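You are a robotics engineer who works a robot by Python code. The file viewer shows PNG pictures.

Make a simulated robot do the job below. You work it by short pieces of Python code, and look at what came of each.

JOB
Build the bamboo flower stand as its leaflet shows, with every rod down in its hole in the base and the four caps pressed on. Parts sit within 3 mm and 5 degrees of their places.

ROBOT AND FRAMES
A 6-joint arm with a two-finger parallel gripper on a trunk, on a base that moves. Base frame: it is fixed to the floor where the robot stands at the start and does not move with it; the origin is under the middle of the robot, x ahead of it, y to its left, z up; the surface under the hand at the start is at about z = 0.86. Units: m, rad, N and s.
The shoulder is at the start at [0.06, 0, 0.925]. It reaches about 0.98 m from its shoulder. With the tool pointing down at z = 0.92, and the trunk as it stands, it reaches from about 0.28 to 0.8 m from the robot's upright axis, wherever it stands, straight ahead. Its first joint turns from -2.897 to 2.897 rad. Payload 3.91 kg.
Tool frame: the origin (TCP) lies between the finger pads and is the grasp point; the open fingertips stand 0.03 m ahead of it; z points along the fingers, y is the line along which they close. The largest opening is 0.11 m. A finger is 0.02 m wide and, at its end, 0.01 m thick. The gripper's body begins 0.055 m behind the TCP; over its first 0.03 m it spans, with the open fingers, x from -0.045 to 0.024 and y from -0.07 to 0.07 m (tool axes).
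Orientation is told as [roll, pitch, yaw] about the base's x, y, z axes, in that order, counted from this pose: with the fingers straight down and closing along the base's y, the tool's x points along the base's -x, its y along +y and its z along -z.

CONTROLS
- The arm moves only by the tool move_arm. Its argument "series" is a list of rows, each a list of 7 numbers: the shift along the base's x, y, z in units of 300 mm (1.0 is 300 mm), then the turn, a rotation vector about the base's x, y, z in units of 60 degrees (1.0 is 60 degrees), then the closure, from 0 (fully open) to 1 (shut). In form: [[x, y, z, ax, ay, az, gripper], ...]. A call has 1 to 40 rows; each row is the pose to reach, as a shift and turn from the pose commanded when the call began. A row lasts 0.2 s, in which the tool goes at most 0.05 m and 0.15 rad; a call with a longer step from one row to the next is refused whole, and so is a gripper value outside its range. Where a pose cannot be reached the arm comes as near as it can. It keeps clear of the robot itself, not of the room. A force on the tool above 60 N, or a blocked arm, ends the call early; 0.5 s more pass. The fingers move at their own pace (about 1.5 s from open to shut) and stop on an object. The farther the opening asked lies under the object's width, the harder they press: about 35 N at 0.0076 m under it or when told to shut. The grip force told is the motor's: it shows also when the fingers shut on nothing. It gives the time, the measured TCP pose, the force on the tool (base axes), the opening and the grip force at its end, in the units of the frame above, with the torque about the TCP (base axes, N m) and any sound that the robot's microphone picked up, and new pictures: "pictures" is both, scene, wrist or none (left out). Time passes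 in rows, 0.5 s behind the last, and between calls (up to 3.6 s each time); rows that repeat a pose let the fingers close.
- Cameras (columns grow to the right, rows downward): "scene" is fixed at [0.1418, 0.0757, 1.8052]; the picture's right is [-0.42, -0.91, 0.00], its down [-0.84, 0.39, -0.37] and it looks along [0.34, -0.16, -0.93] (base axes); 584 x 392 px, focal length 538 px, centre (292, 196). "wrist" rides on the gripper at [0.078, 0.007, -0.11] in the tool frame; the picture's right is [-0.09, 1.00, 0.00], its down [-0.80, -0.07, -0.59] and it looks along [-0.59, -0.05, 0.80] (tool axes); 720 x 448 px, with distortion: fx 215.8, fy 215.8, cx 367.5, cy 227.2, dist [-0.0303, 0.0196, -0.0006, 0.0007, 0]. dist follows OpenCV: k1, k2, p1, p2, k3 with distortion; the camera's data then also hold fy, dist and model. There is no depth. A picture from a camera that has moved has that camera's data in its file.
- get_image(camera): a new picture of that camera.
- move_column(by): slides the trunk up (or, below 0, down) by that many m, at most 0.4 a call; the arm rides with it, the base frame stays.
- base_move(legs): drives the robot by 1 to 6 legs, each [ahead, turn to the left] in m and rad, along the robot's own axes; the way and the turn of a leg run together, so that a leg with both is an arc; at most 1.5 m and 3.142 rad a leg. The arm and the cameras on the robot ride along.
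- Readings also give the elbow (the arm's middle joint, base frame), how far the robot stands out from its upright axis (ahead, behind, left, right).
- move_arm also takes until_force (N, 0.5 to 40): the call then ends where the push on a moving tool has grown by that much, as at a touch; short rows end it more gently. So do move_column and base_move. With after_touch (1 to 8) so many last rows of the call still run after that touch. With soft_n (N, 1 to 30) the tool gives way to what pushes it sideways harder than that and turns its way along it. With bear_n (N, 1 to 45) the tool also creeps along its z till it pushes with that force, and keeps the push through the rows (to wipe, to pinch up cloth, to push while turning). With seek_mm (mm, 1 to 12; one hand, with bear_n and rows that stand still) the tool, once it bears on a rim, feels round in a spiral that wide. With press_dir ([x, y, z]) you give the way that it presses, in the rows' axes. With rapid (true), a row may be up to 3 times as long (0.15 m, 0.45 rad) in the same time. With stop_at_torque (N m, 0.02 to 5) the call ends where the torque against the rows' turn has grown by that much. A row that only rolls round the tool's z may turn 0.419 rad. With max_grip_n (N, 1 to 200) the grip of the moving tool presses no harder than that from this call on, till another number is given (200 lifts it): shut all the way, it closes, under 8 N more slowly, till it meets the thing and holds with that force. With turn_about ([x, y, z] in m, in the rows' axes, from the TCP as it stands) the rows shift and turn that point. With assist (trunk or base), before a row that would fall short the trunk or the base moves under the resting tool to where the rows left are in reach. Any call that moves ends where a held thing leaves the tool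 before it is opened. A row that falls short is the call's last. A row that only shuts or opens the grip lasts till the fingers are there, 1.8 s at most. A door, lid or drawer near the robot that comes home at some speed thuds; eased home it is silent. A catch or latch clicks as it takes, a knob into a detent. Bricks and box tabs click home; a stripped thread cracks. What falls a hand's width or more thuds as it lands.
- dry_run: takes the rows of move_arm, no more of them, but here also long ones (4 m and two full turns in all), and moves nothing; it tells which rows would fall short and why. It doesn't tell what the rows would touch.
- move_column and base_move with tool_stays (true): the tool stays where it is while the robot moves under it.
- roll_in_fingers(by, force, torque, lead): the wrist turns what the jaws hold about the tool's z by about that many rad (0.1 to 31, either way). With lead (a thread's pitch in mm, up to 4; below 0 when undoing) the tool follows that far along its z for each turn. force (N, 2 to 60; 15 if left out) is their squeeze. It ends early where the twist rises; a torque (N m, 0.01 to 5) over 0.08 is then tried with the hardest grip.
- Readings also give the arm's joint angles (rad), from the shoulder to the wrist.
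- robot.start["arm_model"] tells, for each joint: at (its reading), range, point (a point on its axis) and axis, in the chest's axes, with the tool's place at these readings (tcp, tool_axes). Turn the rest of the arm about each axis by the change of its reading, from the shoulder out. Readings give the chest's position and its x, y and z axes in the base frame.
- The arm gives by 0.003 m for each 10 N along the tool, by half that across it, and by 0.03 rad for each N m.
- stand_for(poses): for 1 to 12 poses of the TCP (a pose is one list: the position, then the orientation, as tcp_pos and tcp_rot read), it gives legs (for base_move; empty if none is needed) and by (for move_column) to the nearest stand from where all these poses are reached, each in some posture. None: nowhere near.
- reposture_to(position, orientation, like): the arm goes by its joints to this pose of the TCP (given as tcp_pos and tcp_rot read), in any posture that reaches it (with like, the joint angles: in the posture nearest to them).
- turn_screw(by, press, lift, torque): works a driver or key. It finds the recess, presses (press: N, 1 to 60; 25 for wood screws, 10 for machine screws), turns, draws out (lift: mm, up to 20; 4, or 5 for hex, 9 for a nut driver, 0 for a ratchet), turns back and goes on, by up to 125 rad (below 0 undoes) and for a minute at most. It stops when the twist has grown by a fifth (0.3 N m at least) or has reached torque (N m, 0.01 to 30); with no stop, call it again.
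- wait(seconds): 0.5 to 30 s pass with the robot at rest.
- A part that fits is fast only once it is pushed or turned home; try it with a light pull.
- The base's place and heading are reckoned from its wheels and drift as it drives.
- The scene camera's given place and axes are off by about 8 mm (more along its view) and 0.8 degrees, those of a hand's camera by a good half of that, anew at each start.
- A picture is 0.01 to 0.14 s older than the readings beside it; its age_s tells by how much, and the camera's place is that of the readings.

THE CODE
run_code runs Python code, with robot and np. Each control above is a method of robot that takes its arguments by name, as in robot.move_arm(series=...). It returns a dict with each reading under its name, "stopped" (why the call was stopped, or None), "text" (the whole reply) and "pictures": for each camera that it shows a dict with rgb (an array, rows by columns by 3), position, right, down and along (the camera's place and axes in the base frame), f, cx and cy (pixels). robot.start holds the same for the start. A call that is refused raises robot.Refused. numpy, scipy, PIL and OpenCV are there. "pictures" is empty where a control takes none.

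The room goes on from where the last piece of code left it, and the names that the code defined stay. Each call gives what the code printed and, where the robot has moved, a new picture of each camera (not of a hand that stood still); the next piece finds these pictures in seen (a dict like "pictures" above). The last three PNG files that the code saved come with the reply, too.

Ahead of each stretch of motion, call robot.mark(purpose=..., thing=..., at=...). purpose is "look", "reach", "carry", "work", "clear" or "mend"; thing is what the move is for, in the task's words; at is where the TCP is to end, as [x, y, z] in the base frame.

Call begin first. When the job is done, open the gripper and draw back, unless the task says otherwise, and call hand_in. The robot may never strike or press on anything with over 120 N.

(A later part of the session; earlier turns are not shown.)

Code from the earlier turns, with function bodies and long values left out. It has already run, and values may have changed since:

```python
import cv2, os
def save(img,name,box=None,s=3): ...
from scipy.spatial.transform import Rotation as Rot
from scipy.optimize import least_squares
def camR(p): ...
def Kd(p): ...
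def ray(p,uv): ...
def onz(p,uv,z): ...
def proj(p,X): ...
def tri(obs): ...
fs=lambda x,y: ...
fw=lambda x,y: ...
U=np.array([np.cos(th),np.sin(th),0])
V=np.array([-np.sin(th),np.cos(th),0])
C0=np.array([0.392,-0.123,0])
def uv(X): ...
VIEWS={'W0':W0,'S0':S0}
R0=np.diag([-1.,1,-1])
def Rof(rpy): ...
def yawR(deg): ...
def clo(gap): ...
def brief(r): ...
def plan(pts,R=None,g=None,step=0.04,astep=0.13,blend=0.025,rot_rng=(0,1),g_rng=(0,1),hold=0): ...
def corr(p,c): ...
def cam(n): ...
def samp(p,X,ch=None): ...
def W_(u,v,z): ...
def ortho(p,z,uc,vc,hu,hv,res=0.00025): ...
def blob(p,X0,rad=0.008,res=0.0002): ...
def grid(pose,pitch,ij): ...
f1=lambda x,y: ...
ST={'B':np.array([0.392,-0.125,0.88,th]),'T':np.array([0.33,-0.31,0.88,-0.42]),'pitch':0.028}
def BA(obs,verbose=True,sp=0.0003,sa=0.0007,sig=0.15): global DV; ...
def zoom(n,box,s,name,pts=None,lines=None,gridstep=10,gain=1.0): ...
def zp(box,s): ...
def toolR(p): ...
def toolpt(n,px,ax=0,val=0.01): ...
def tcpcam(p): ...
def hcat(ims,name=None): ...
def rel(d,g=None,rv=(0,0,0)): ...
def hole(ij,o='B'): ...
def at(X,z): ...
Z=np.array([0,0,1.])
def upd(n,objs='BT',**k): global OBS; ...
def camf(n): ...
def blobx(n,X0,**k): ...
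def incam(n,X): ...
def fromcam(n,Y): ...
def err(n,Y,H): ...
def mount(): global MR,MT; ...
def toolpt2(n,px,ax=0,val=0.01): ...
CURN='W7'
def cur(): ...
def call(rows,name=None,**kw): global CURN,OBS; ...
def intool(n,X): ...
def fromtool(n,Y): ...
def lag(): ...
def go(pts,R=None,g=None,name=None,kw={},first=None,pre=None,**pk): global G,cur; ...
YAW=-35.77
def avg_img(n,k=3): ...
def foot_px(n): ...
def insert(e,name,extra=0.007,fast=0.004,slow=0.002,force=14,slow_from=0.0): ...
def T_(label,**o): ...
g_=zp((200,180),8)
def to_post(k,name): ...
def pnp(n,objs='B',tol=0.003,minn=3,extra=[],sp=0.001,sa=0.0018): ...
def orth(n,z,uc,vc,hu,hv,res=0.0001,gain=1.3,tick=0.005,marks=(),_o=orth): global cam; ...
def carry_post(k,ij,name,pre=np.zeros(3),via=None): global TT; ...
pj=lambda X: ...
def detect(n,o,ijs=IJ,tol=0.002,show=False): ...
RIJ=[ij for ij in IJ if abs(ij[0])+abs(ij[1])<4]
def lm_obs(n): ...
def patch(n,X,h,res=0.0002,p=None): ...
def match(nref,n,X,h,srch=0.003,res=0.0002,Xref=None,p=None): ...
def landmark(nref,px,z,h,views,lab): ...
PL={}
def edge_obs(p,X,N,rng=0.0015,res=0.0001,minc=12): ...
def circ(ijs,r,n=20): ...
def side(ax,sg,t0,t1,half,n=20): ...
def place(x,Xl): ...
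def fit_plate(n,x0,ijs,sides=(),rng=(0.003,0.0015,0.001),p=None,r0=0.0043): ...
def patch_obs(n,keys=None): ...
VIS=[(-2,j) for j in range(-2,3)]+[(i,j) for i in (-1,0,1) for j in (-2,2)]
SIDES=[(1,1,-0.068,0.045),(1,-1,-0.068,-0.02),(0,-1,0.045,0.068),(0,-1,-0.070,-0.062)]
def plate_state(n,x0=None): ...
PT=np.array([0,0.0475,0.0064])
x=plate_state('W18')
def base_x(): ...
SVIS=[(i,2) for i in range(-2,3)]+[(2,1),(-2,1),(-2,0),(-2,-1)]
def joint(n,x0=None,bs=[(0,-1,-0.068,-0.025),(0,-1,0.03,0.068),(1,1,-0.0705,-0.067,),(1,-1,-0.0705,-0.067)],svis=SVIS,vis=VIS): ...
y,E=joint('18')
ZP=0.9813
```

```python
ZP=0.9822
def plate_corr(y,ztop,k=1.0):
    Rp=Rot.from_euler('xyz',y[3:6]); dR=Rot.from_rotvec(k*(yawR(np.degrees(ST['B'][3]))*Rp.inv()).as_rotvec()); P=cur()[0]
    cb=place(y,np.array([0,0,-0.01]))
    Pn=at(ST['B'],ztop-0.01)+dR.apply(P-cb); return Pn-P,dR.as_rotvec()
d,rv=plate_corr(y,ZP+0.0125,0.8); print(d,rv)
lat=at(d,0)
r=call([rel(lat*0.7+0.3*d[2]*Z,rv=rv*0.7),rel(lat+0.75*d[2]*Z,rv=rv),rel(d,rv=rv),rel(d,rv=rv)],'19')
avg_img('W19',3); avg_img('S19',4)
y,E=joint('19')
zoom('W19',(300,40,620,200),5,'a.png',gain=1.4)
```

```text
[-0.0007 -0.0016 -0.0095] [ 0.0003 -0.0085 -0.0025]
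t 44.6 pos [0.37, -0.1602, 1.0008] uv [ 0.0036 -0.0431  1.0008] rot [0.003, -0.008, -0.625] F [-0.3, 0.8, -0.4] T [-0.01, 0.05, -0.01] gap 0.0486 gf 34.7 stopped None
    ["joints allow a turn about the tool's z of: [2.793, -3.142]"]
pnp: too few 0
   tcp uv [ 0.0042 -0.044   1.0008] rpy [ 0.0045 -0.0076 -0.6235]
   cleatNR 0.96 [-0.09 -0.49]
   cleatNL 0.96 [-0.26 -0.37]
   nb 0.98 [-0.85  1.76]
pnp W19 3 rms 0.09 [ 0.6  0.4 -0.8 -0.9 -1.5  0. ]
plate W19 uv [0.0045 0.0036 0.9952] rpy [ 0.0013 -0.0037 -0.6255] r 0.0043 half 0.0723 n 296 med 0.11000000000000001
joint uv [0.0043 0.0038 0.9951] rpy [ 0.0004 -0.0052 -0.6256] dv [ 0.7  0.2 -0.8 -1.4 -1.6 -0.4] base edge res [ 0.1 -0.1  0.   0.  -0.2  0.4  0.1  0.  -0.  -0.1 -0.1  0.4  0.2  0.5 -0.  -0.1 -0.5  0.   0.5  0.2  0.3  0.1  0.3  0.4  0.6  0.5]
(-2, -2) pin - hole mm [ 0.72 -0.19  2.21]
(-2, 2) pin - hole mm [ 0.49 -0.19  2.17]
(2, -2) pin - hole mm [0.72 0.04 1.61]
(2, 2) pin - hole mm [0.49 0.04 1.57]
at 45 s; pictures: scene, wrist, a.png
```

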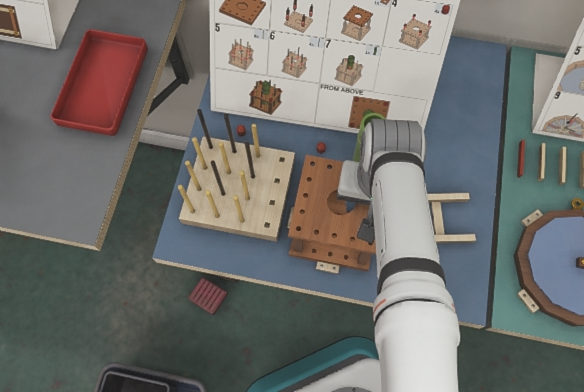

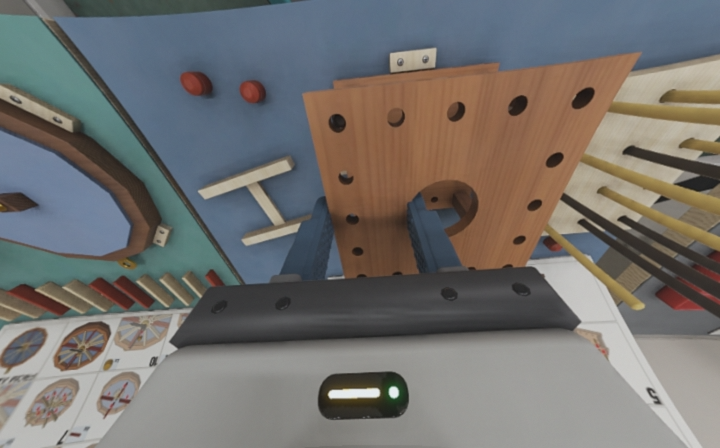

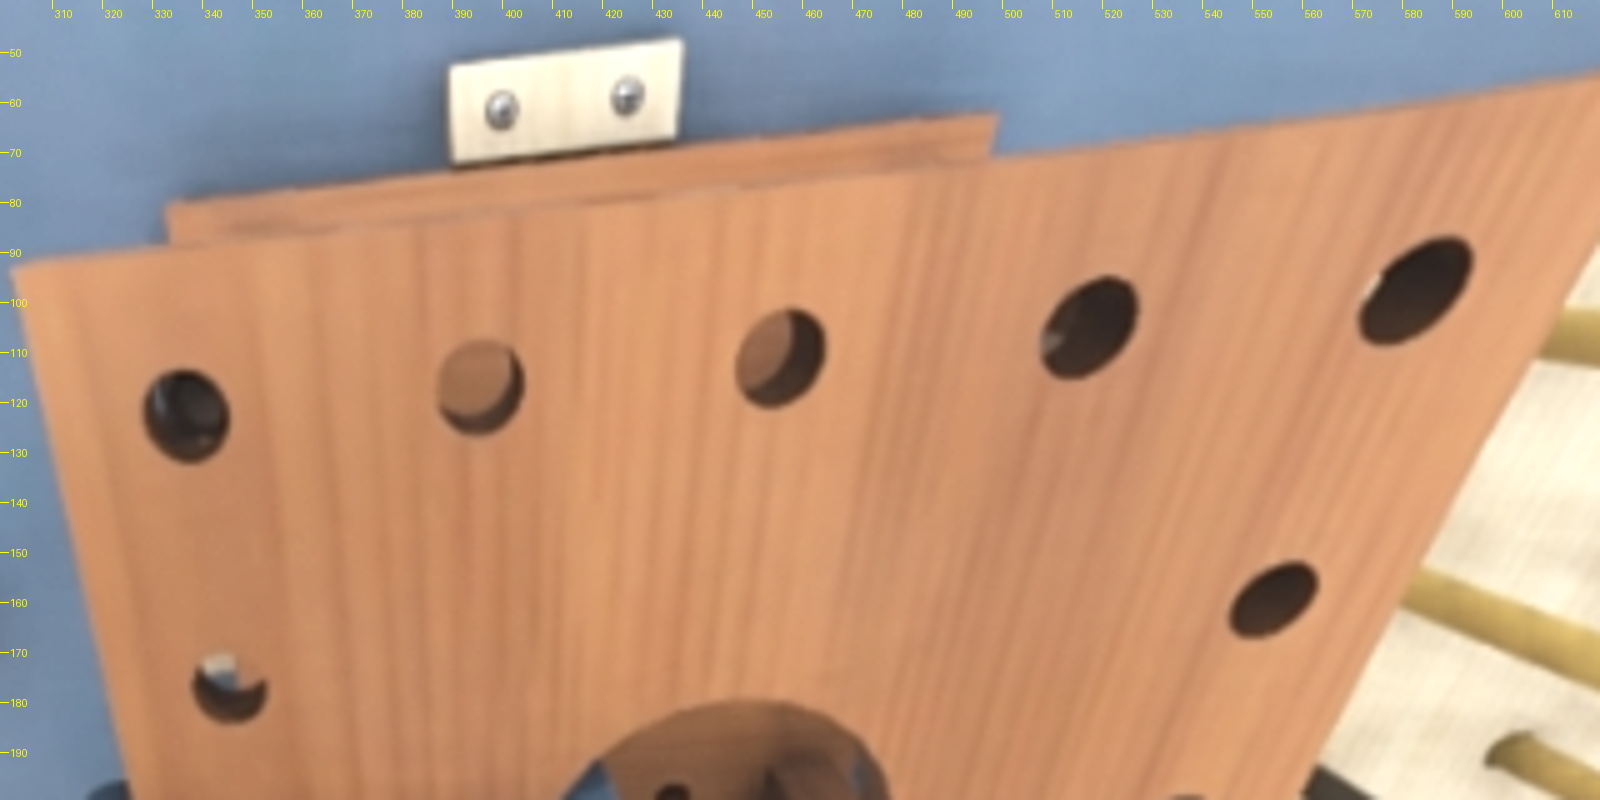

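```python
ZS=0.9617
e=0.0006*U-0.0001*V+(ZS+0.01-y[2])*Z
robot.mark(purpose='work',thing='top plate onto the four posts',at=list(cur()[0]+e))
r=insert(e,'20',fast=0.002,force=8,extra=0.005)
y,E=joint('20')
zoom('W20',(300,40,620,200),5,'a.png',gain=1.4)
```

```text
t 48.1 pos [0.3716, -0.161, 0.9794] uv [ 0.0054 -0.0428  0.9794] rot [0.004, -0.003, -0.625] F [-0.1, -0.4, 0.6] T [0.02, 0.13, -0.01] gap 0.0486 gf 34.3 stopped stopped in row 15: the force on the tool changed by as much as was asked; the commanded pose now lies on the row's line, as far along as the tool got
    ["joints allow a turn about the tool's z of: [2.793, -3.142]", "stopped in row 15: the force on the tool changed by as much as was asked; the commanded pose now lies on the row's line, as far along as the tool got"]
pnp: too few 0
   tcp uv [ 0.0044 -0.0443  0.9786] rpy [ 0.0054 -0.0056 -0.6241]
   cleatNR 0.96 [-0.76 -0.3 ]
   cleatNL 0.96 [-0.94 -0.13]
   nb 0.98 [-1.28  0.71]
pnp W20 3 rms 0.11 [ 0.5  0.5  0.3 -1.1 -0.9 -0.5]
plate W20 uv [0.0053 0.0032 0.9722] rpy [ 0.0008 -0.0033 -0.6266] r 0.0043 half 0.0722 n 288 med 0.15200000000000002
joint uv [0.0053 0.0035 0.972 ] rpy [-0.0001 -0.002  -0.6255] dv [ 0.9  0.4  0.4 -0.7 -1.7 -1.5] base edge res [ 0.1 -0.1  0.3 -0.3  0.1  0.2  0.   0.5 -0.1 -0.1  0.5  0.3  0.1 -0.3  0.3  0.1 -0.1  0.4 -0.2 -0.1  0.2  0.2 -0.2  0.6  0.3  0.4]
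(-2, -2) pin - hole mm [-0.21  0.04 25.16]
(-2, 2) pin - hole mm [-0.44  0.04 25.17]
(2, -2) pin - hole mm [-0.21  0.26 24.92]
(2, 2) pin - hole mm [-0.43  0.26 24.93]
at 48 s; pictures: scene, wrist, a.png
```

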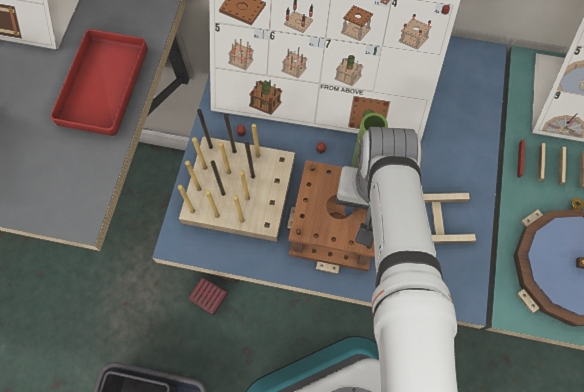

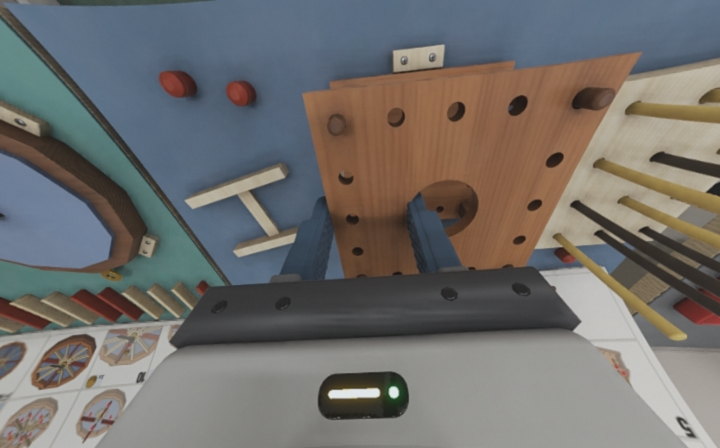

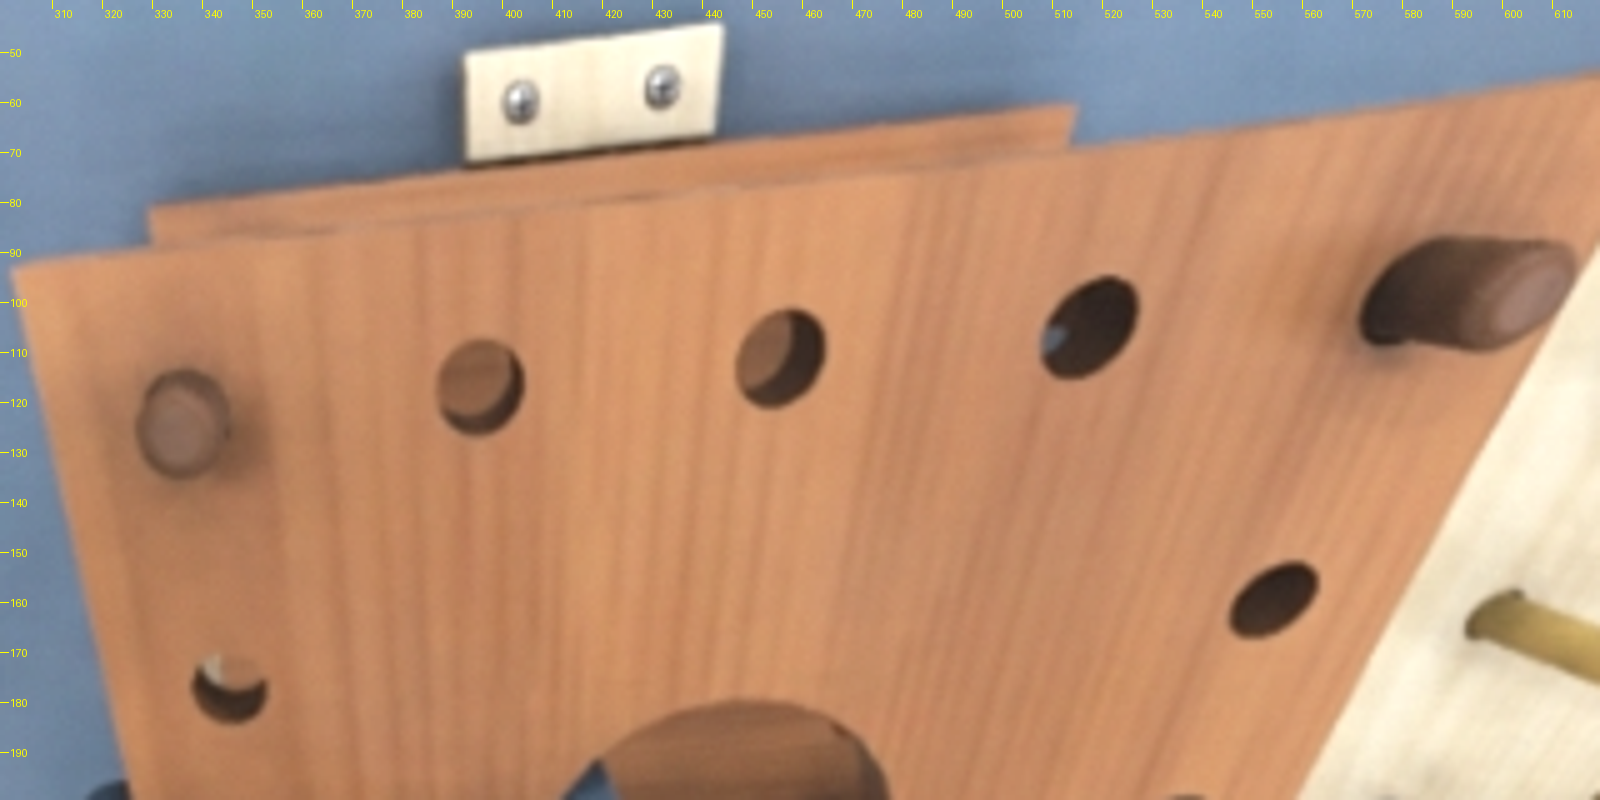

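```python
ZT=0.8657
def onv(p,px,v):
    r=ray(p,px)[0];o=p['position']; return o+r*(v-(o-C0)@V)/(r@V)
S=cam('S17')
fl=fs(243,80); fr=(190+1156/5-.4,716/5-.4)
print('foot',uv(onz(S,fl,ZT)),uv(onz(S,fr,ZT)))
T_('foot L',S17=fl,W18=(200+1158/3-.33,764/3-.33))
T_('foot R',S17=fr,W0=g_(449,188))
vl=uv(onz(S,fl,ZT))[0,1]; vr=uv(onz(S,fr,ZT))[0,1]
for px in [(190+96/5-.4,0),(190+100/5-.4,50)]: print('left edge',uv(onv(S,px,vl)))
for px in [(190+1354/5-.4,0),(190+1283/5-.4,50)]: print('right edge',uv(onv(S,px,vr)))
hcat([zoom('S17',(232,120,252,142),16,None,gain=1.4),zoom('S17',(311,137,331,159),16,None,gain=1.4),zoom('W14',(300,196,328,226),12,None,gain=1.5),zoom('W14',(441,192,471,222),12,None,gain=1.5)],'a.png')
hcat([zoom('W2',(0,120,115,170),8,None,gain=1.6),zoom('W20',(155,62,262,112),8,None,gain=1.6)],'b.png')
```

```text
foot [[0.1996 0.2907 0.8657]] [[ 0.2073 -0.1334  0.8657]]
foot L [ 0.7187 -0.0005  0.8721] uv [0.1954 0.2891 0.8721] [0.0007, 0.0007]
foot R [ 0.4842 -0.3512  0.8658] uv [ 0.2074 -0.1326  0.8658] [0.0008, 0.0008]
left edge [[0.3034 0.2907 1.0638]]
left edge [[0.2603 0.2907 0.9797]]
right edge [[ 0.3652 -0.1334  1.0883]]
right edge [[ 0.3176 -0.1334  1.015 ]]
at 48 s; pictures: a.png, b.png
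```

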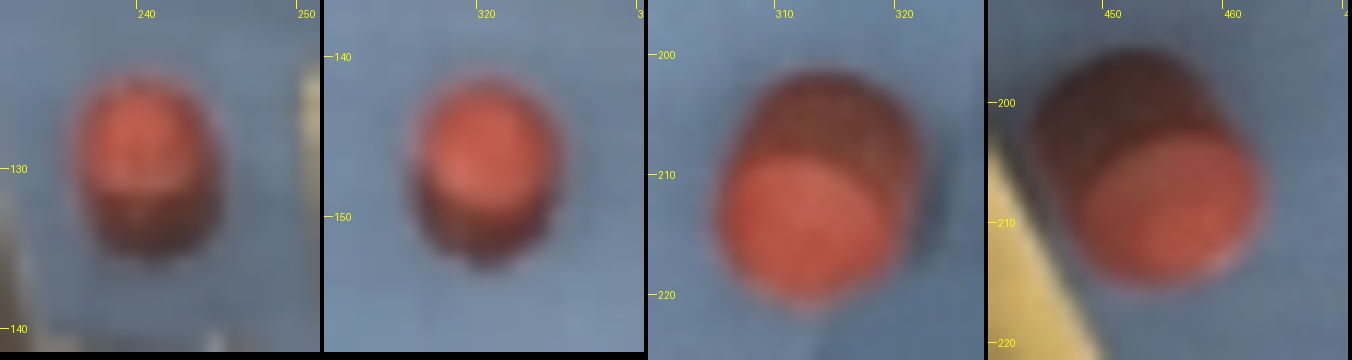

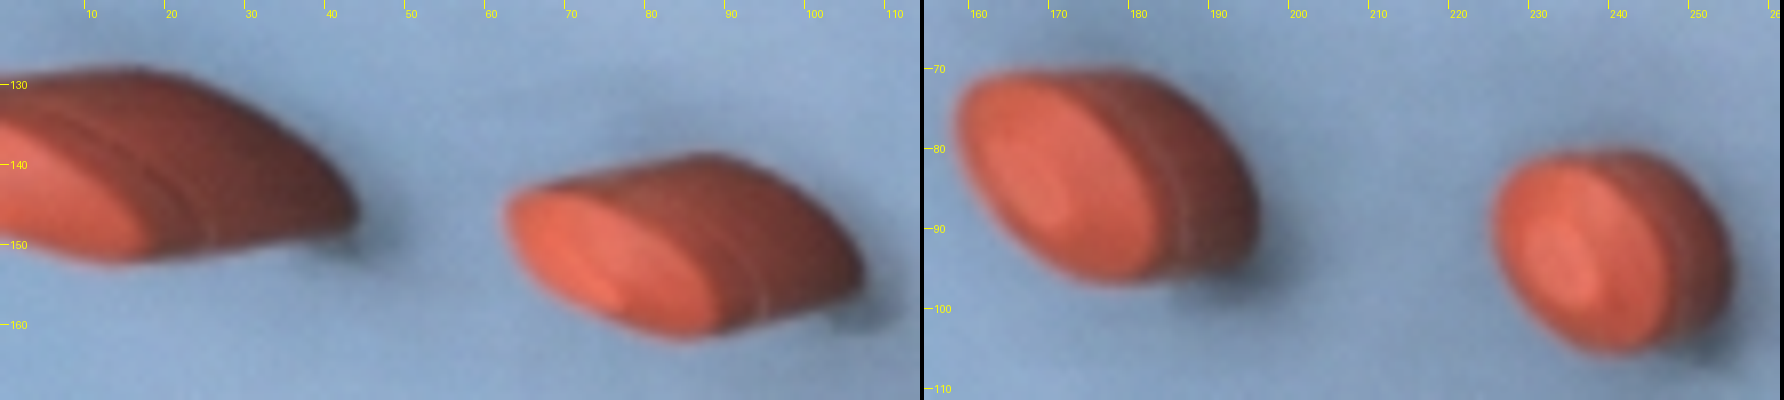

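```python
from skimage import measure
```

```text
Traceback (most recent call last):
  File "code46", line 2, in <module>
    from skimage import measure
ModuleNotFoundError: No module named 'skimage'
at 48 s; pictures: none, as the robot has not moved
```

```python
ANG=np.arange(24)*2*np.pi/24; DIRS=np.c_[np.cos(ANG),np.sin(ANG)]
def red_support(n,X,half=None):
    p=camf(n); q=proj(p,X)[0]; pts=proj(p,capmodel(X[:2],X[2]-0.008,[0.009,0.014,0.004,0.018])); lo=np.floor(pts.min(0)-6).astype(int); hi=np.ceil(pts.max(0)+6).astype(int)
    H_,W__=p['rgb'].shape[:2]
    if lo.min()<0 or hi[0]>=W__ or hi[1]>=H_: return None
    I=cv2.resize(p['rgb'][lo[1]:hi[1],lo[0]:hi[0]].astype(np.float32),None,fx=6,fy=6,interpolation=cv2.INTER_CUBIC)
    k=I[...,0]-I[...,2]; bg=np.median(np.r_[k[0],k[-1],k[:,0],k[:,-1]])
    m=(k>0).astype(np.uint8); nl,lab=cv2.connectedComponents(m); c=((q-lo+.5)*6).astype(int); l=lab[c[1],c[0]]
    if l==0: return None
    ys,xs=np.nonzero(lab==l); P=np.c_[xs+.5,ys+.5]/6-.5+lo
    return (P@DIRS.T).max(0)
def capmodel(xy,z0,sh):
    r,h1,r2,h2=sh; a=np.linspace(0,2*np.pi,72,endpoint=False); c=np.c_[np.cos(a),np.sin(a)]
    return np.concatenate([np.c_[xy+rr*c,np.full(72,z0+hh)] for rr,hh in [(r,0),(r,h1),(r2,h2)]])
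CAPS={'A':W_(-0.0666,-0.1446,0.875),'B':W_(-0.0775,-0.1932,0.875),'C':W_(0.156,0.057,0.875),'D':W_(0.165,0.215,0.875)}
CV={'A':['W0','W1','W2','W3','W4','W6','W9','W10','W20','W19','S17'],'B':['W1','W4','W6','W9','W10','W20','W19','S14'],'C':['W0','W1','W12','W13','W14','S17'],'D':['W14','S17','S18','S0']}
sup={(k,n):red_support(n,CAPS[k]) for k in CV for n in CV[k]}; sup={k:v for k,v in sup.items() if v is not None}
def f(x):
    return np.concatenate([(proj(camf(n),capmodel(x[5+2*'ABCD'.index(k):7+2*'ABCD'.index(k)],x[4],x[:4]))@DIRS.T).max(0)-s for (k,n),s in sup.items()])
s=least_squares(f,np.r_[0.009,0.014,0.004,0.018,ZT,np.concatenate([CAPS[k][:2] for k in 'ABCD'])],x_scale=1e-3,loss='soft_l1',f_scale=0.3)
print(s.x[:5]); CSH=s.x[:4].copy(); ZT=s.x[4]
for i,k in enumerate('ABCD'): CAPS[k]=np.r_[s.x[5+2*i:7+2*i],ZT]; print(k,uv(CAPS[k]))
print({k:round(float(np.sqrt((v**2).mean())),2) for k,v in zip(sup,f(s.x).reshape(-1,24))})
```

```text
[0.0088 0.0154 0.0025 0.0096 0.8665]
A [[-0.0664 -0.1447  0.8665]]
B [[-0.0771 -0.1932  0.8665]]
C [[0.1555 0.0573 0.8665]]
D [[0.1621 0.218  0.8665]]
{('A', 'W0'): 0.27, ('A', 'W1'): 0.19, ('A', 'W2'): 0.4, ('A', 'W3'): 0.4, ('A', 'W4'): 0.17, ('A', 'W6'): 0.14, ('A', 'W9'): 0.14, ('A', 'W10'): 0.24, ('A', 'W20'): 0.11, ('A', 'W19'): 0.12, ('A', 'S17'): 0.21, ('B', 'W1'): 0.34, ('B', 'W4'): 0.14, ('B', 'W6'): 0.22, ('B', 'W9'): 0.35, ('B', 'W10'): 0.51, ('B', 'W20'): 0.22, ('B', 'W19'): 0.15, ('B', 'S14'): 0.19, ('C', 'W0'): 0.2, ('C', 'W1'): 0.17, ('C', 'W12'): 0.23, ('C', 'W13'): 0.22, ('C', 'W14'): 0.29, ('C', 'S17'): 0.18, ('D', 'W14'): 9.2, ('D', 'S17'): 0.17, ('D', 'S18'): 0.19, ('D', 'S0'): 0.22}
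at 48 s; pictures: none, as the robot has not moved
```

```python
def tbox(n,x0,x1,y,z):
    return [np.array([fromtool(n,np.array(c)) for c in [(x0,-y,z),(x1,-y,z),(x1,y,z),(x0,y,z),(x0,-y,z)]])]
def tcirc(n,r,z): return [np.array([fromtool(n,np.array([r*np.cos(t),r*np.sin(t),z])) for t in np.linspace(0,6.283,40)])]
ims=[]
for s_,w_,box in [('S0','W0',(300,110,390,220)),('S18','W18',(325,110,405,245)),('S17','W17',(435,135,525,245))]:
    L=tbox(w_,-0.045,0.024,0.07,-0.063)+tbox(w_,-0.045,0.024,0.07,-0.093)+tcirc(w_,0.045,-0.13)
    ims.append(zoom(s_,box,6,None,lines=L,pts=[camf(w_)['position']],gain=1.1))
hcat(ims,'a.png')
ims=[]
for s_,w_,box in [('S2','W2',(215,120,300,255)),('S14','W14',(230,35,315,170)),('S9','W9',(250,145,335,280))]:
    L=tbox(w_,-0.045,0.024,0.07,-0.063)+tbox(w_,-0.045,0.024,0.07,-0.093)+tcirc(w_,0.045,-0.13)
    ims.append(zoom(s_,box,6,None,lines=L,pts=[camf(w_)['position']],gain=1.1))
hcat(ims,'b.png')
# leaflet plane from both side edges
A_=onz(S,fl,ZT)[0];B_=onz(S,fr,ZT)[0]; ex=(A_-B_)/np.linalg.norm(A_-B_); nf=np.cross(ex,Z)
for O,px in [(A_,(190+96/5-.4,0)),(A_,(190+100/5-.4,50)),(B_,(190+1354/5-.4,0)),(B_,(190+1283/5-.4,50))]:
    r_=ray(S,px)[0]; X=S['position']+r_*((O-S['position'])@ex)/(r_@ex); print(np.degrees(np.arctan2((X-O)@nf,X[2]-ZT)))
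```

```text
29.336880445141578
29.752038005689656
31.848576390275987
32.83907088900874
at 48 s; pictures: a.png, b.png
```

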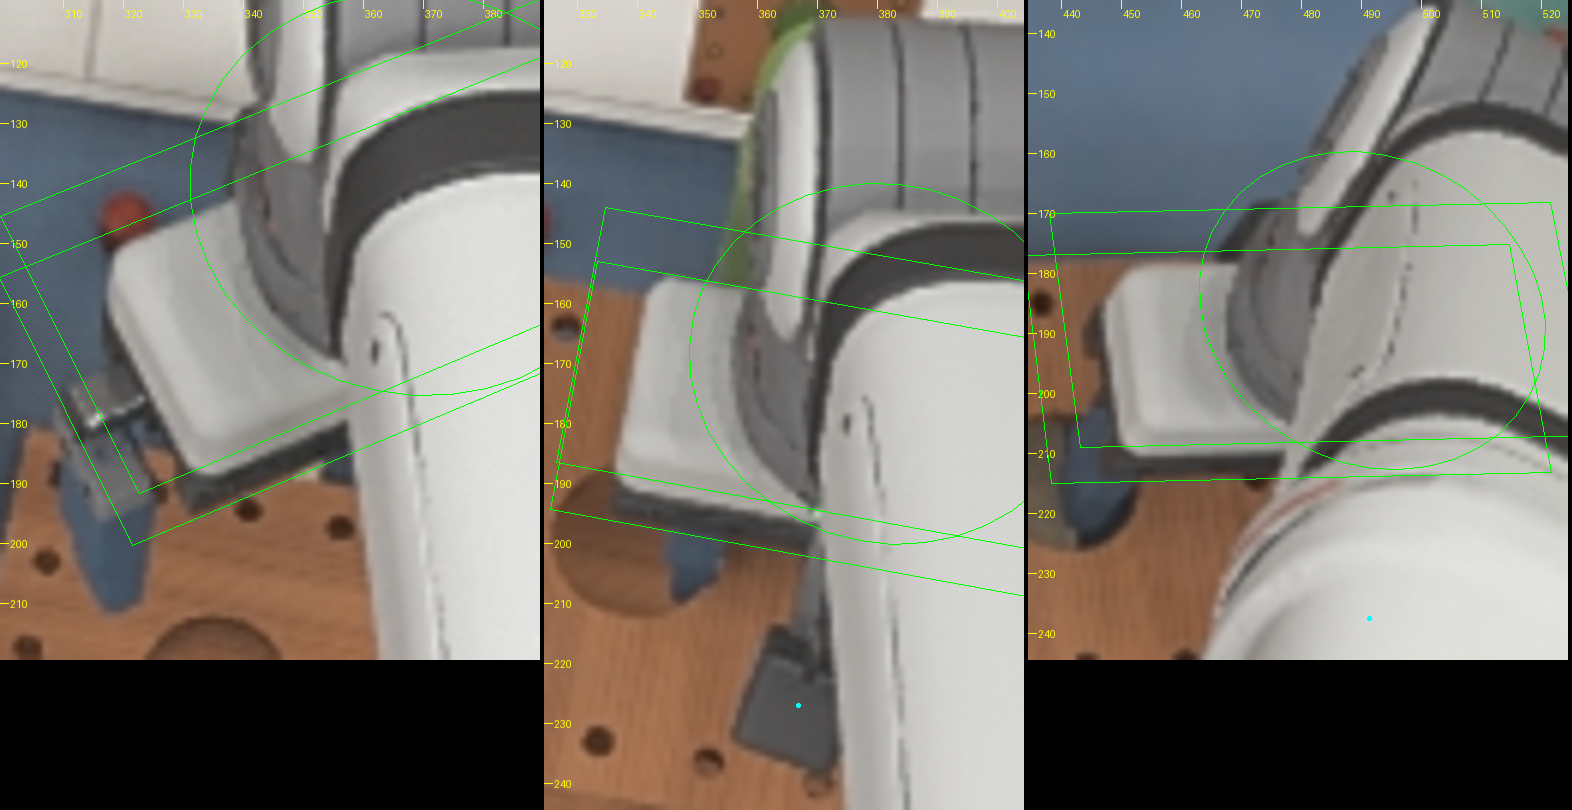

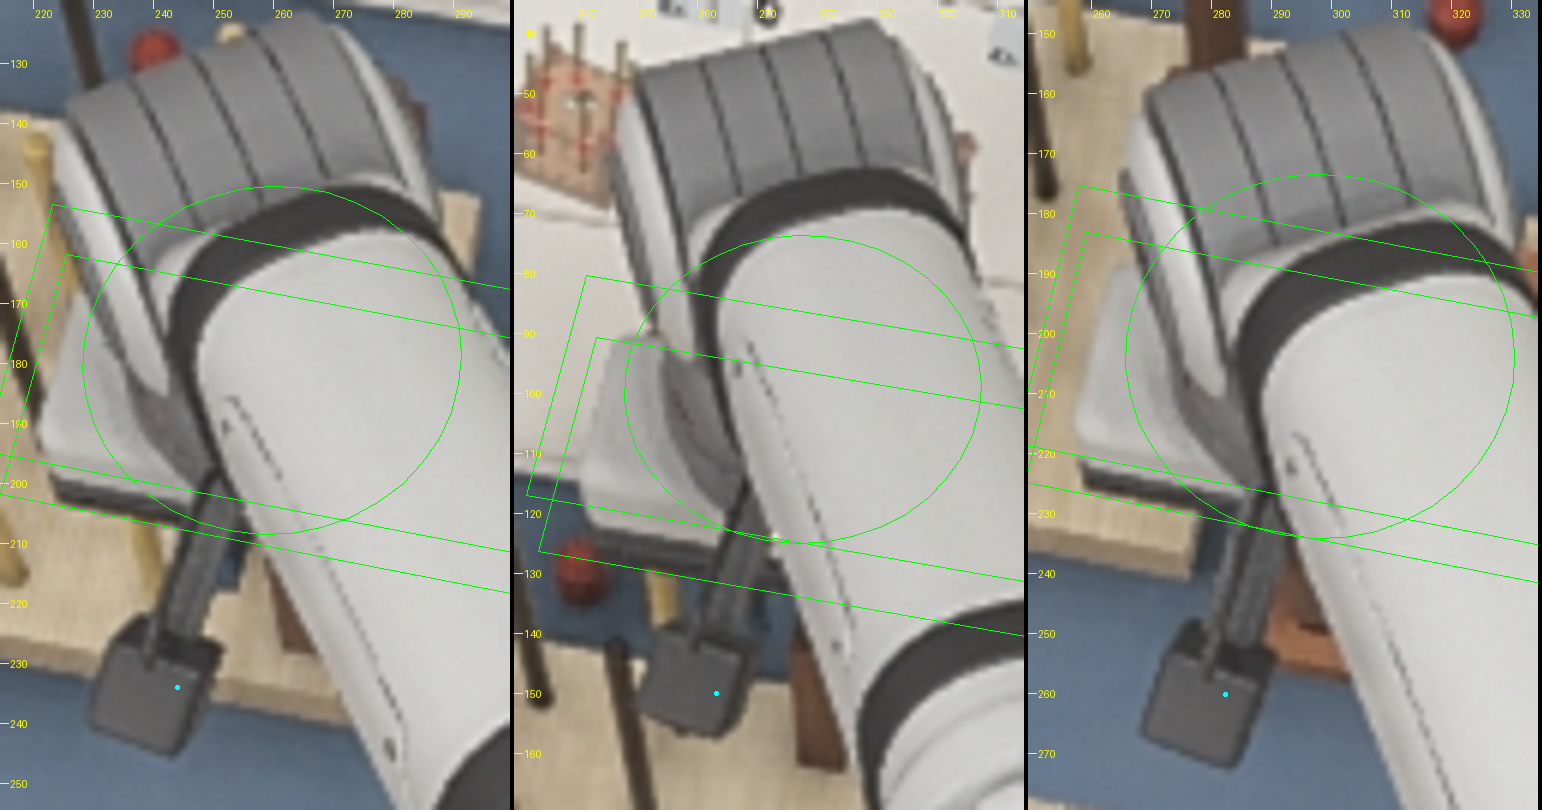

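```python
ST['T']=np.array([*y[:2],0.9719,y[5]]); OBJS='B'
ZC=0.8928
def dry(rows):
    t=robot.dry_run(series=[[float(x) for x in w] for w in rows])['text']; print('dry:',t); return t
p0=cur()[0]; T=at(CAPS['A'],ZC)
dry([rel(T-p0),rel(at(CAPS['B'],ZC)-p0)])
robot.mark(purpose='reach',thing='first cap',at=list(T))
r=go([at(p0,1.03),at(T,1.03),T],yawR(YAW),clo(0.034),name='21',first=clo(0.061),hold=1,blend=0.025,g_rng=(0.22,0.6),rot_rng=(0.2,0.7))
print(intool(CURN,CAPS['A']))
zoom(CURN,(300,150,440,280),7,'a.png',gain=1.4,lines=[capmodel(CAPS['A'][:2],ZT,CSH)[k*72:k*72+72] for k in range(2)])
```

```text
dry: every row is in reach
t 51.0 pos [0.2556, -0.2032, 0.8923] uv [-0.0647 -0.1444  0.8923] rot [0.001, 0.002, -0.626] F [-0.4, 0.0, -0.9] T [-0.03, 0.0, -0.01] gap 0.0336 gf 0.0 stopped None
    ["joints allow a turn about the tool's z of: [3.142, -2.793]"]
pnp W21 5 rms 0.07 [-0.9 -0.5  1.2 -1.5 -0.6  1.5]
   tcp uv [-0.0646 -0.1455  0.8913] rpy [ 0.0014 -0.0006 -0.6247]
[0.0017 0.0007 0.0248]
at 51 s; pictures: scene, wrist, a.png
```

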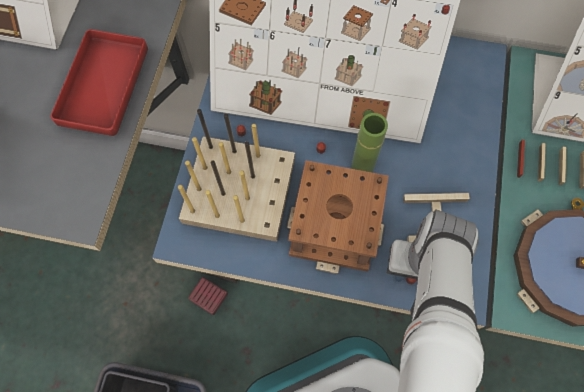

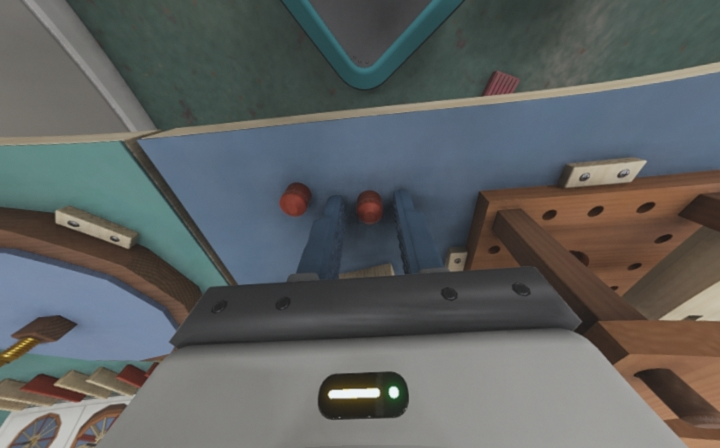

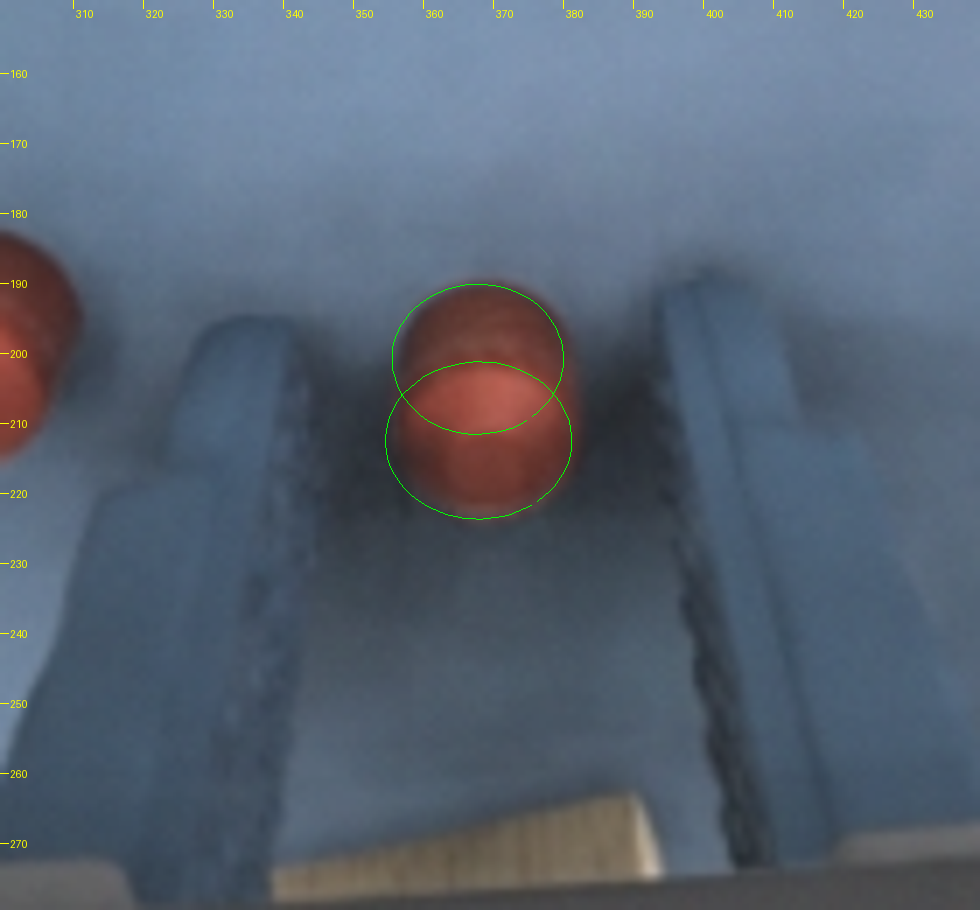

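```python
avg_img('S21',5)
def tx(): return np.r_[ST['T'][:3],0,0,ST['T'][3]]
def scene_top(n,ijs=RIJ):
    L=detect(n,'T',ijs,tol=0.003); p=cam(n)
    xs=fit_plate(n,tx(),ijs,[(1,1,-0.05,0.05),(1,-1,-0.05,0.05),(0,1,-0.05,0.05)],rng=(0.002,0.002),r0=0.0041)
    f=lambda w:(proj(p,grid([w[0],w[1],0.9719,w[2]],ST['pitch'],[l[2] for l in L]))-np.array([l[3] for l in L])).ravel()
    s=least_squares(f,ST['T'][[0,1,3]],x_scale=1e-3,loss='soft_l1',f_scale=0.15); print('top by blobs',len(L),uv([*s.x[:2],0])[0],s.x[2],np.abs(f(s.x)).mean()); return s.x
w=scene_top('S21'); ST['T'][[0,1,3]]=w
def cap_in_tool(n,guess,fixz=True):
    """cap's bottom centre in the tool frame from its outline"""
    X=fromtool(n,guess); s_=red_support(n,X+0.008*Z)
    P,R=tcpcam(camf(n)); M=R.as_matrix()@R0
    def model(g):
        L=capmodel(np.zeros(2),0,CSH); return (L*np.array([1,1,-1])+g)@M.T+P
    use=np.abs(DIRS[:,0])<0.95 if VIEWS[n]['gap']<0.025 else np.ones(24,bool)
    f=lambda g:np.r_[((proj(camf(n),model(g[:3]))@DIRS.T).max(0)+g[3]-s_)[use]/0.25,(g[2]-guess[2])/0.0003,g[3]/0.3]
    s=least_squares(f,np.r_[guess,0],x_scale=[1e-3]*3+[1],loss='soft_l1'); print('cap in tool',s.x,'res',np.abs(f(s.x)).mean().round(2)); return s.x[:3]
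CT=cap_in_tool(CURN,intool(CURN,CAPS['A']))
OBJS='T'
def carry_cap(k,ij,name,CT0,zlift=1.024,via=[],R=None,want=np.array([0,0,0.026]),rot_rng=(0.3,0.8),**pk):
    global CT
    P,Rc=cur(); M=Rc.as_matrix()@R0; pre=M@(CT0-want); print('pre',pre)
    if np.linalg.norm(pre)<0.0008: pre=None; CT=CT0.copy(); CT[1]=0
    else: CT=want.copy()
    R=R or yawR(YAW); T=at(hole(ij,'T'),ZP+0.004)-(R.as_matrix()@R0)@CT
    robot.mark(purpose='carry',thing='cap '+k,at=list(T))
    p0=P+(0 if pre is None else pre)
    return go([at(p0,zlift)]+via+[at(T,zlift),T],R,name=name,first=1,pre=pre,hold=1,rot_rng=rot_rng,**{'blend':0.02,**pk})
r=carry_cap('1',(-2,-2),'22',CT)
CT=cap_in_tool(CURN,CT)
zoom(CURN,(320,150,420,260),9,'a.png',gain=1.4)
```

```text
plate S21 uv [0.0053 0.0038 0.9716] rpy [-0.0015 -0.0023 -0.6249] r 0.0041 half 0.0721 n 300 med 0.07600000000000001
top by blobs 12 [0.0053 0.0038 0.    ] -0.6243582580648475 0.04695840719000207
cap in tool [0.0017 0.0008 0.0248 0.1713] res 0.62
pre [-0.0009  0.0016  0.0012]
t 53.7 pos [0.318, -0.1339, 1.0121] uv [-0.054  -0.0518  1.0121] rot [0.001, 0.002, -0.626] F [-0.2, -0.6, 0.6] T [-0.01, 0.0, -0.01] gap 0.0171 gf 35.2 stopped None
    ["joints allow a turn about the tool's z of: [2.793, -3.142]"]
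pnp W22 7 rms 0.08 [-0.8 -0.6  1.1 -1.  -0.9 -0.3]
   tcp uv [-0.0544 -0.0529  1.0132] rpy [ 0.0004 -0.0008 -0.6234]
cap in tool [ 0.0023  0.0009  0.026  10.8144] res 7.97
at 54 s; pictures: scene, wrist, a.png
```

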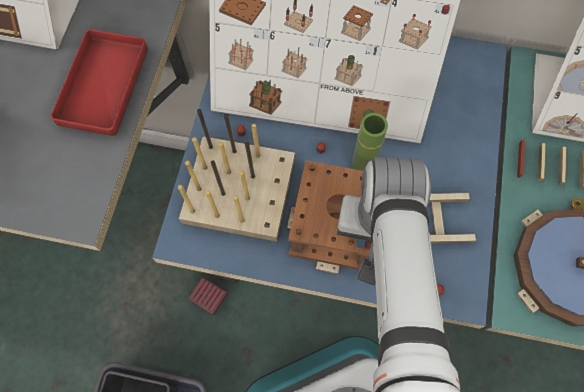

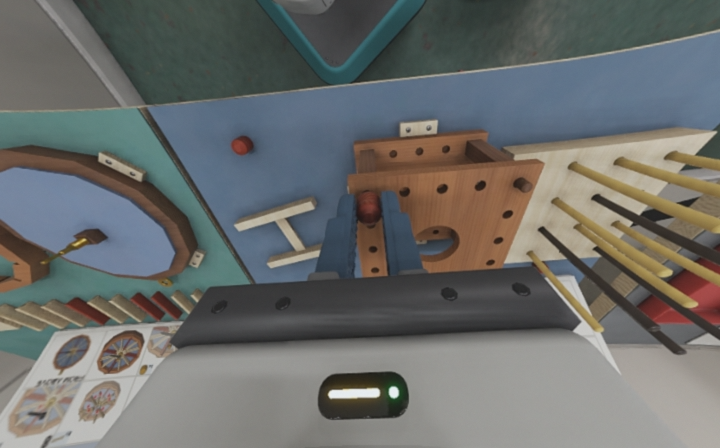

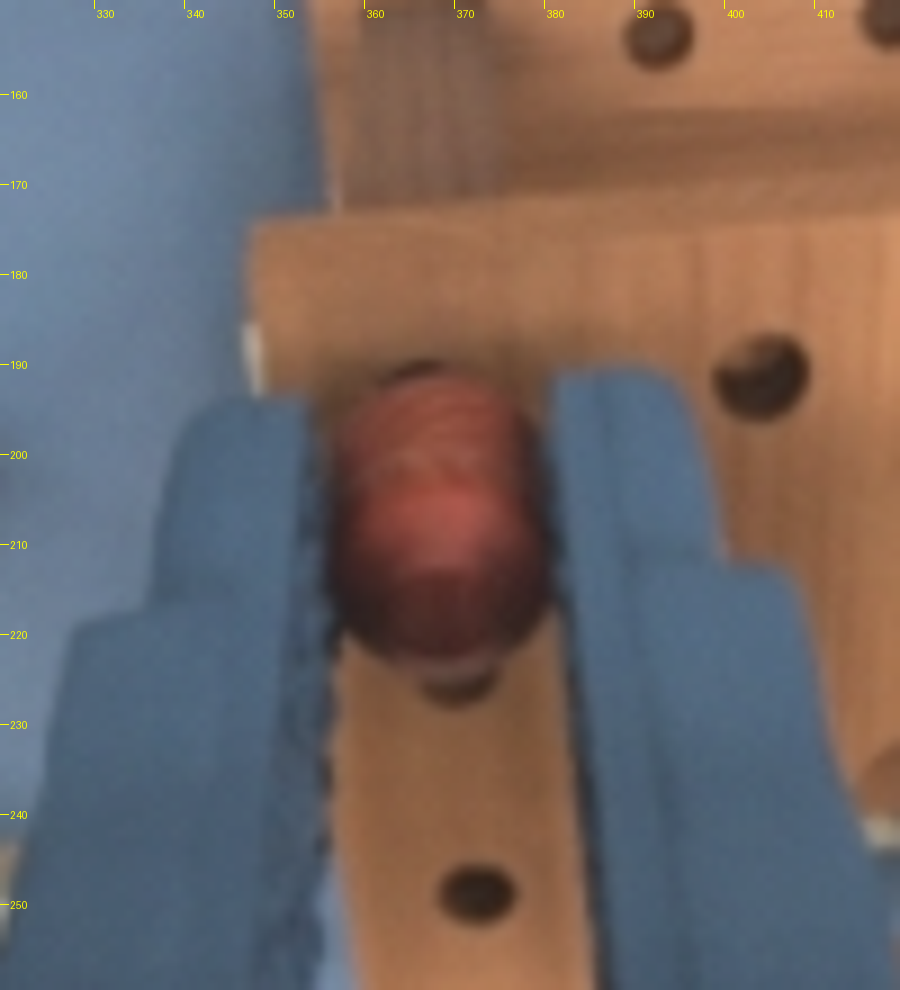

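```python
def arc_fit(n,X,r,a0=0,a1=360,rng=(0.0015,0.001),fitr=False,na=36):
    p=camf(n); X=np.array(X,float); a=np.radians(np.linspace(a0,a1,na)); N=np.cos(a)[:,None]*U+np.sin(a)[:,None]*V; w=np.r_[X[:2],r]
    for rg in rng:
        mdl=lambda w:np.r_[w[:2],X[2]]+w[2]*N
        q,nq,ok=edge_obs(p,mdl(w),N,rg,minc=6)
        f=lambda w:np.r_[((proj(p,mdl(w))-q)*nq).sum(1)[ok]/0.2,(w[2]-r)/(0.001 if fitr else 0.00003),(w[:2]-X[:2])/0.002]
        w=least_squares(f,w,x_scale=1e-3,loss='cauchy').x
    return np.r_[w[:2],X[2]],w[2]
for ij in [(-2,-2),(-2,2)]:
    X,r_=arc_fit('W20',at(hole(ij,'T'),ZP-0.001),0.0037,-100,100,fitr=True); print(ij,'pin',uv(X),r_,'hole',uv(hole(ij,'T')))
X,r_=arc_fit('W22',at(hole((-2,2),'T'),ZP-0.001),0.0037,-20,160,fitr=True); print('NL in W22',uv(X),r_)
CT=np.array([0.0003,0,0.0262]); X=fromtool('W22',CT); print('cap',uv(X))
Xb,_=arc_fit('W22',X,0.0086,110,250); Xt,_=arc_fit('W22',X+0.0154*Z,0.0086,-70,70); print(uv(Xb),uv(Xt),intool('W22',Xb),intool('W22',Xt))
X1=fromtool('W21',np.array([0.0017,0.0014,0.0248])); Xb1,_=arc_fit('W21',X1,0.0086,90,270); Xt1,_=arc_fit('W21',X1+0.0154*Z,0.0086,-90,90); print(intool('W21',Xb1),intool('W21',Xt1))
hcat([orth('W22',X[2],*uv(X)[0,:2],0.016,0.016,res=0.00007,marks=[(*uv(Xb)[0,:2],0.0086)],gain=1.6),orth('W22',Xt[2],*uv(X)[0,:2],0.016,0.016,res=0.00007,marks=[(*uv(Xt)[0,:2],0.0086)],gain=1.6),orth('W20',ZP-0.001,*uv(hole((-2,-2),'T'))[0,:2],0.016,0.016,res=0.00007,marks=[(*uv(hole((-2,-2),'T'))[0,:2],0.0037)],gain=1.6)],'a.png')
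```

```text
(-2, -2) pin [[-0.0533 -0.0536  0.9812]] 0.00398151982847398 hole [[-0.053  -0.0538  0.9719]]
(-2, 2) pin [[-0.0525  0.0628  0.9812]] 0.003975606688587245 hole [[-0.0523  0.0621  0.9719]]
NL in W22 [[-0.0526  0.0624  0.9812]] 0.004169418569504177
cap [[-0.0547 -0.0529  0.987 ]]
[[-0.0548 -0.053   0.987 ]] [[-0.0546 -0.0529  1.0024]] [ 0.0004 -0.0001  0.0262] [0.0002 0.     0.0108]
[0.0022 0.0006 0.0248] [0.0017 0.0005 0.0094]
at 54 s; pictures: a.png
```

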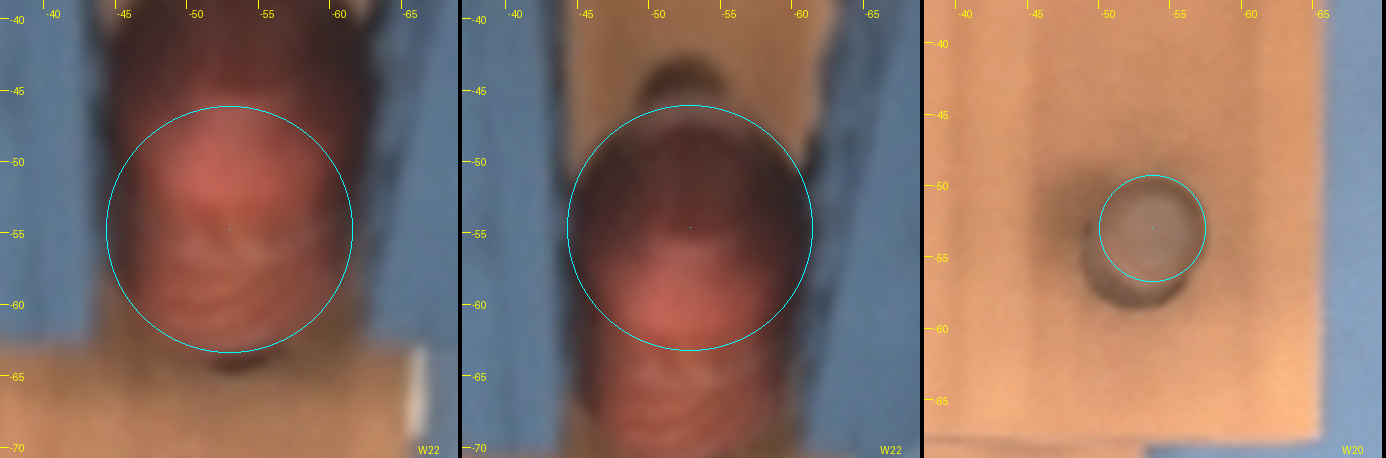

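```python
CT=np.array([0.0003,0,0.0262])
def caperr(ij):
    e=hole(ij,'T')-fromtool(CURN,CT); print('cap err mm',(np.array([e@U,e@V,e[2]])*1000).round(2)); return e
e=caperr((-2,-2))
robot.mark(purpose='work',thing='press first cap on its pin',at=list(cur()[0]+e))
lat=at(e,0)
rows=[rel(lat-0.001*Z)]+[rel(lat-(0.001+0.0015*k)*Z) for k in range(1,13)]
r=call(rows,'23',until_force=8); e=caperr((-2,-2))
zoom(CURN,(320,150,420,260),7,'a.png',gain=1.4)
```

```text
cap err mm [  1.68  -0.86 -15.06]
t 56.9 pos [0.3172, -0.1356, 1.0001] uv [-0.0537 -0.0536  1.0001] rot [0.001, 0.002, -0.626] F [1.1, 0.2, 1.0] T [0.0, -0.01, 0.03] gap 0.0171 gf 35.1 stopped stopped in row 13: the force on the tool changed by as much as was asked; the commanded pose now lies on the row's line, as far along as the tool got
    ["joints allow a turn about the tool's z of: [2.793, -3.142]", 'heard: snap', "stopped in row 13: the force on the tool changed by as much as was asked; the commanded pose now lies on the row's line, as far along as the tool got"]
pnp W23 6 rms 0.15 [-0.3 -0.4  0.4 -1.7 -1.8 -0.4]
   tcp uv [-0.0534 -0.0537  0.9993] rpy [ 0.0014 -0.0004 -0.6242]
cap err mm [ 0.63 -0.14 -1.24]
at 57 s; pictures: scene, wrist, a.png
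```

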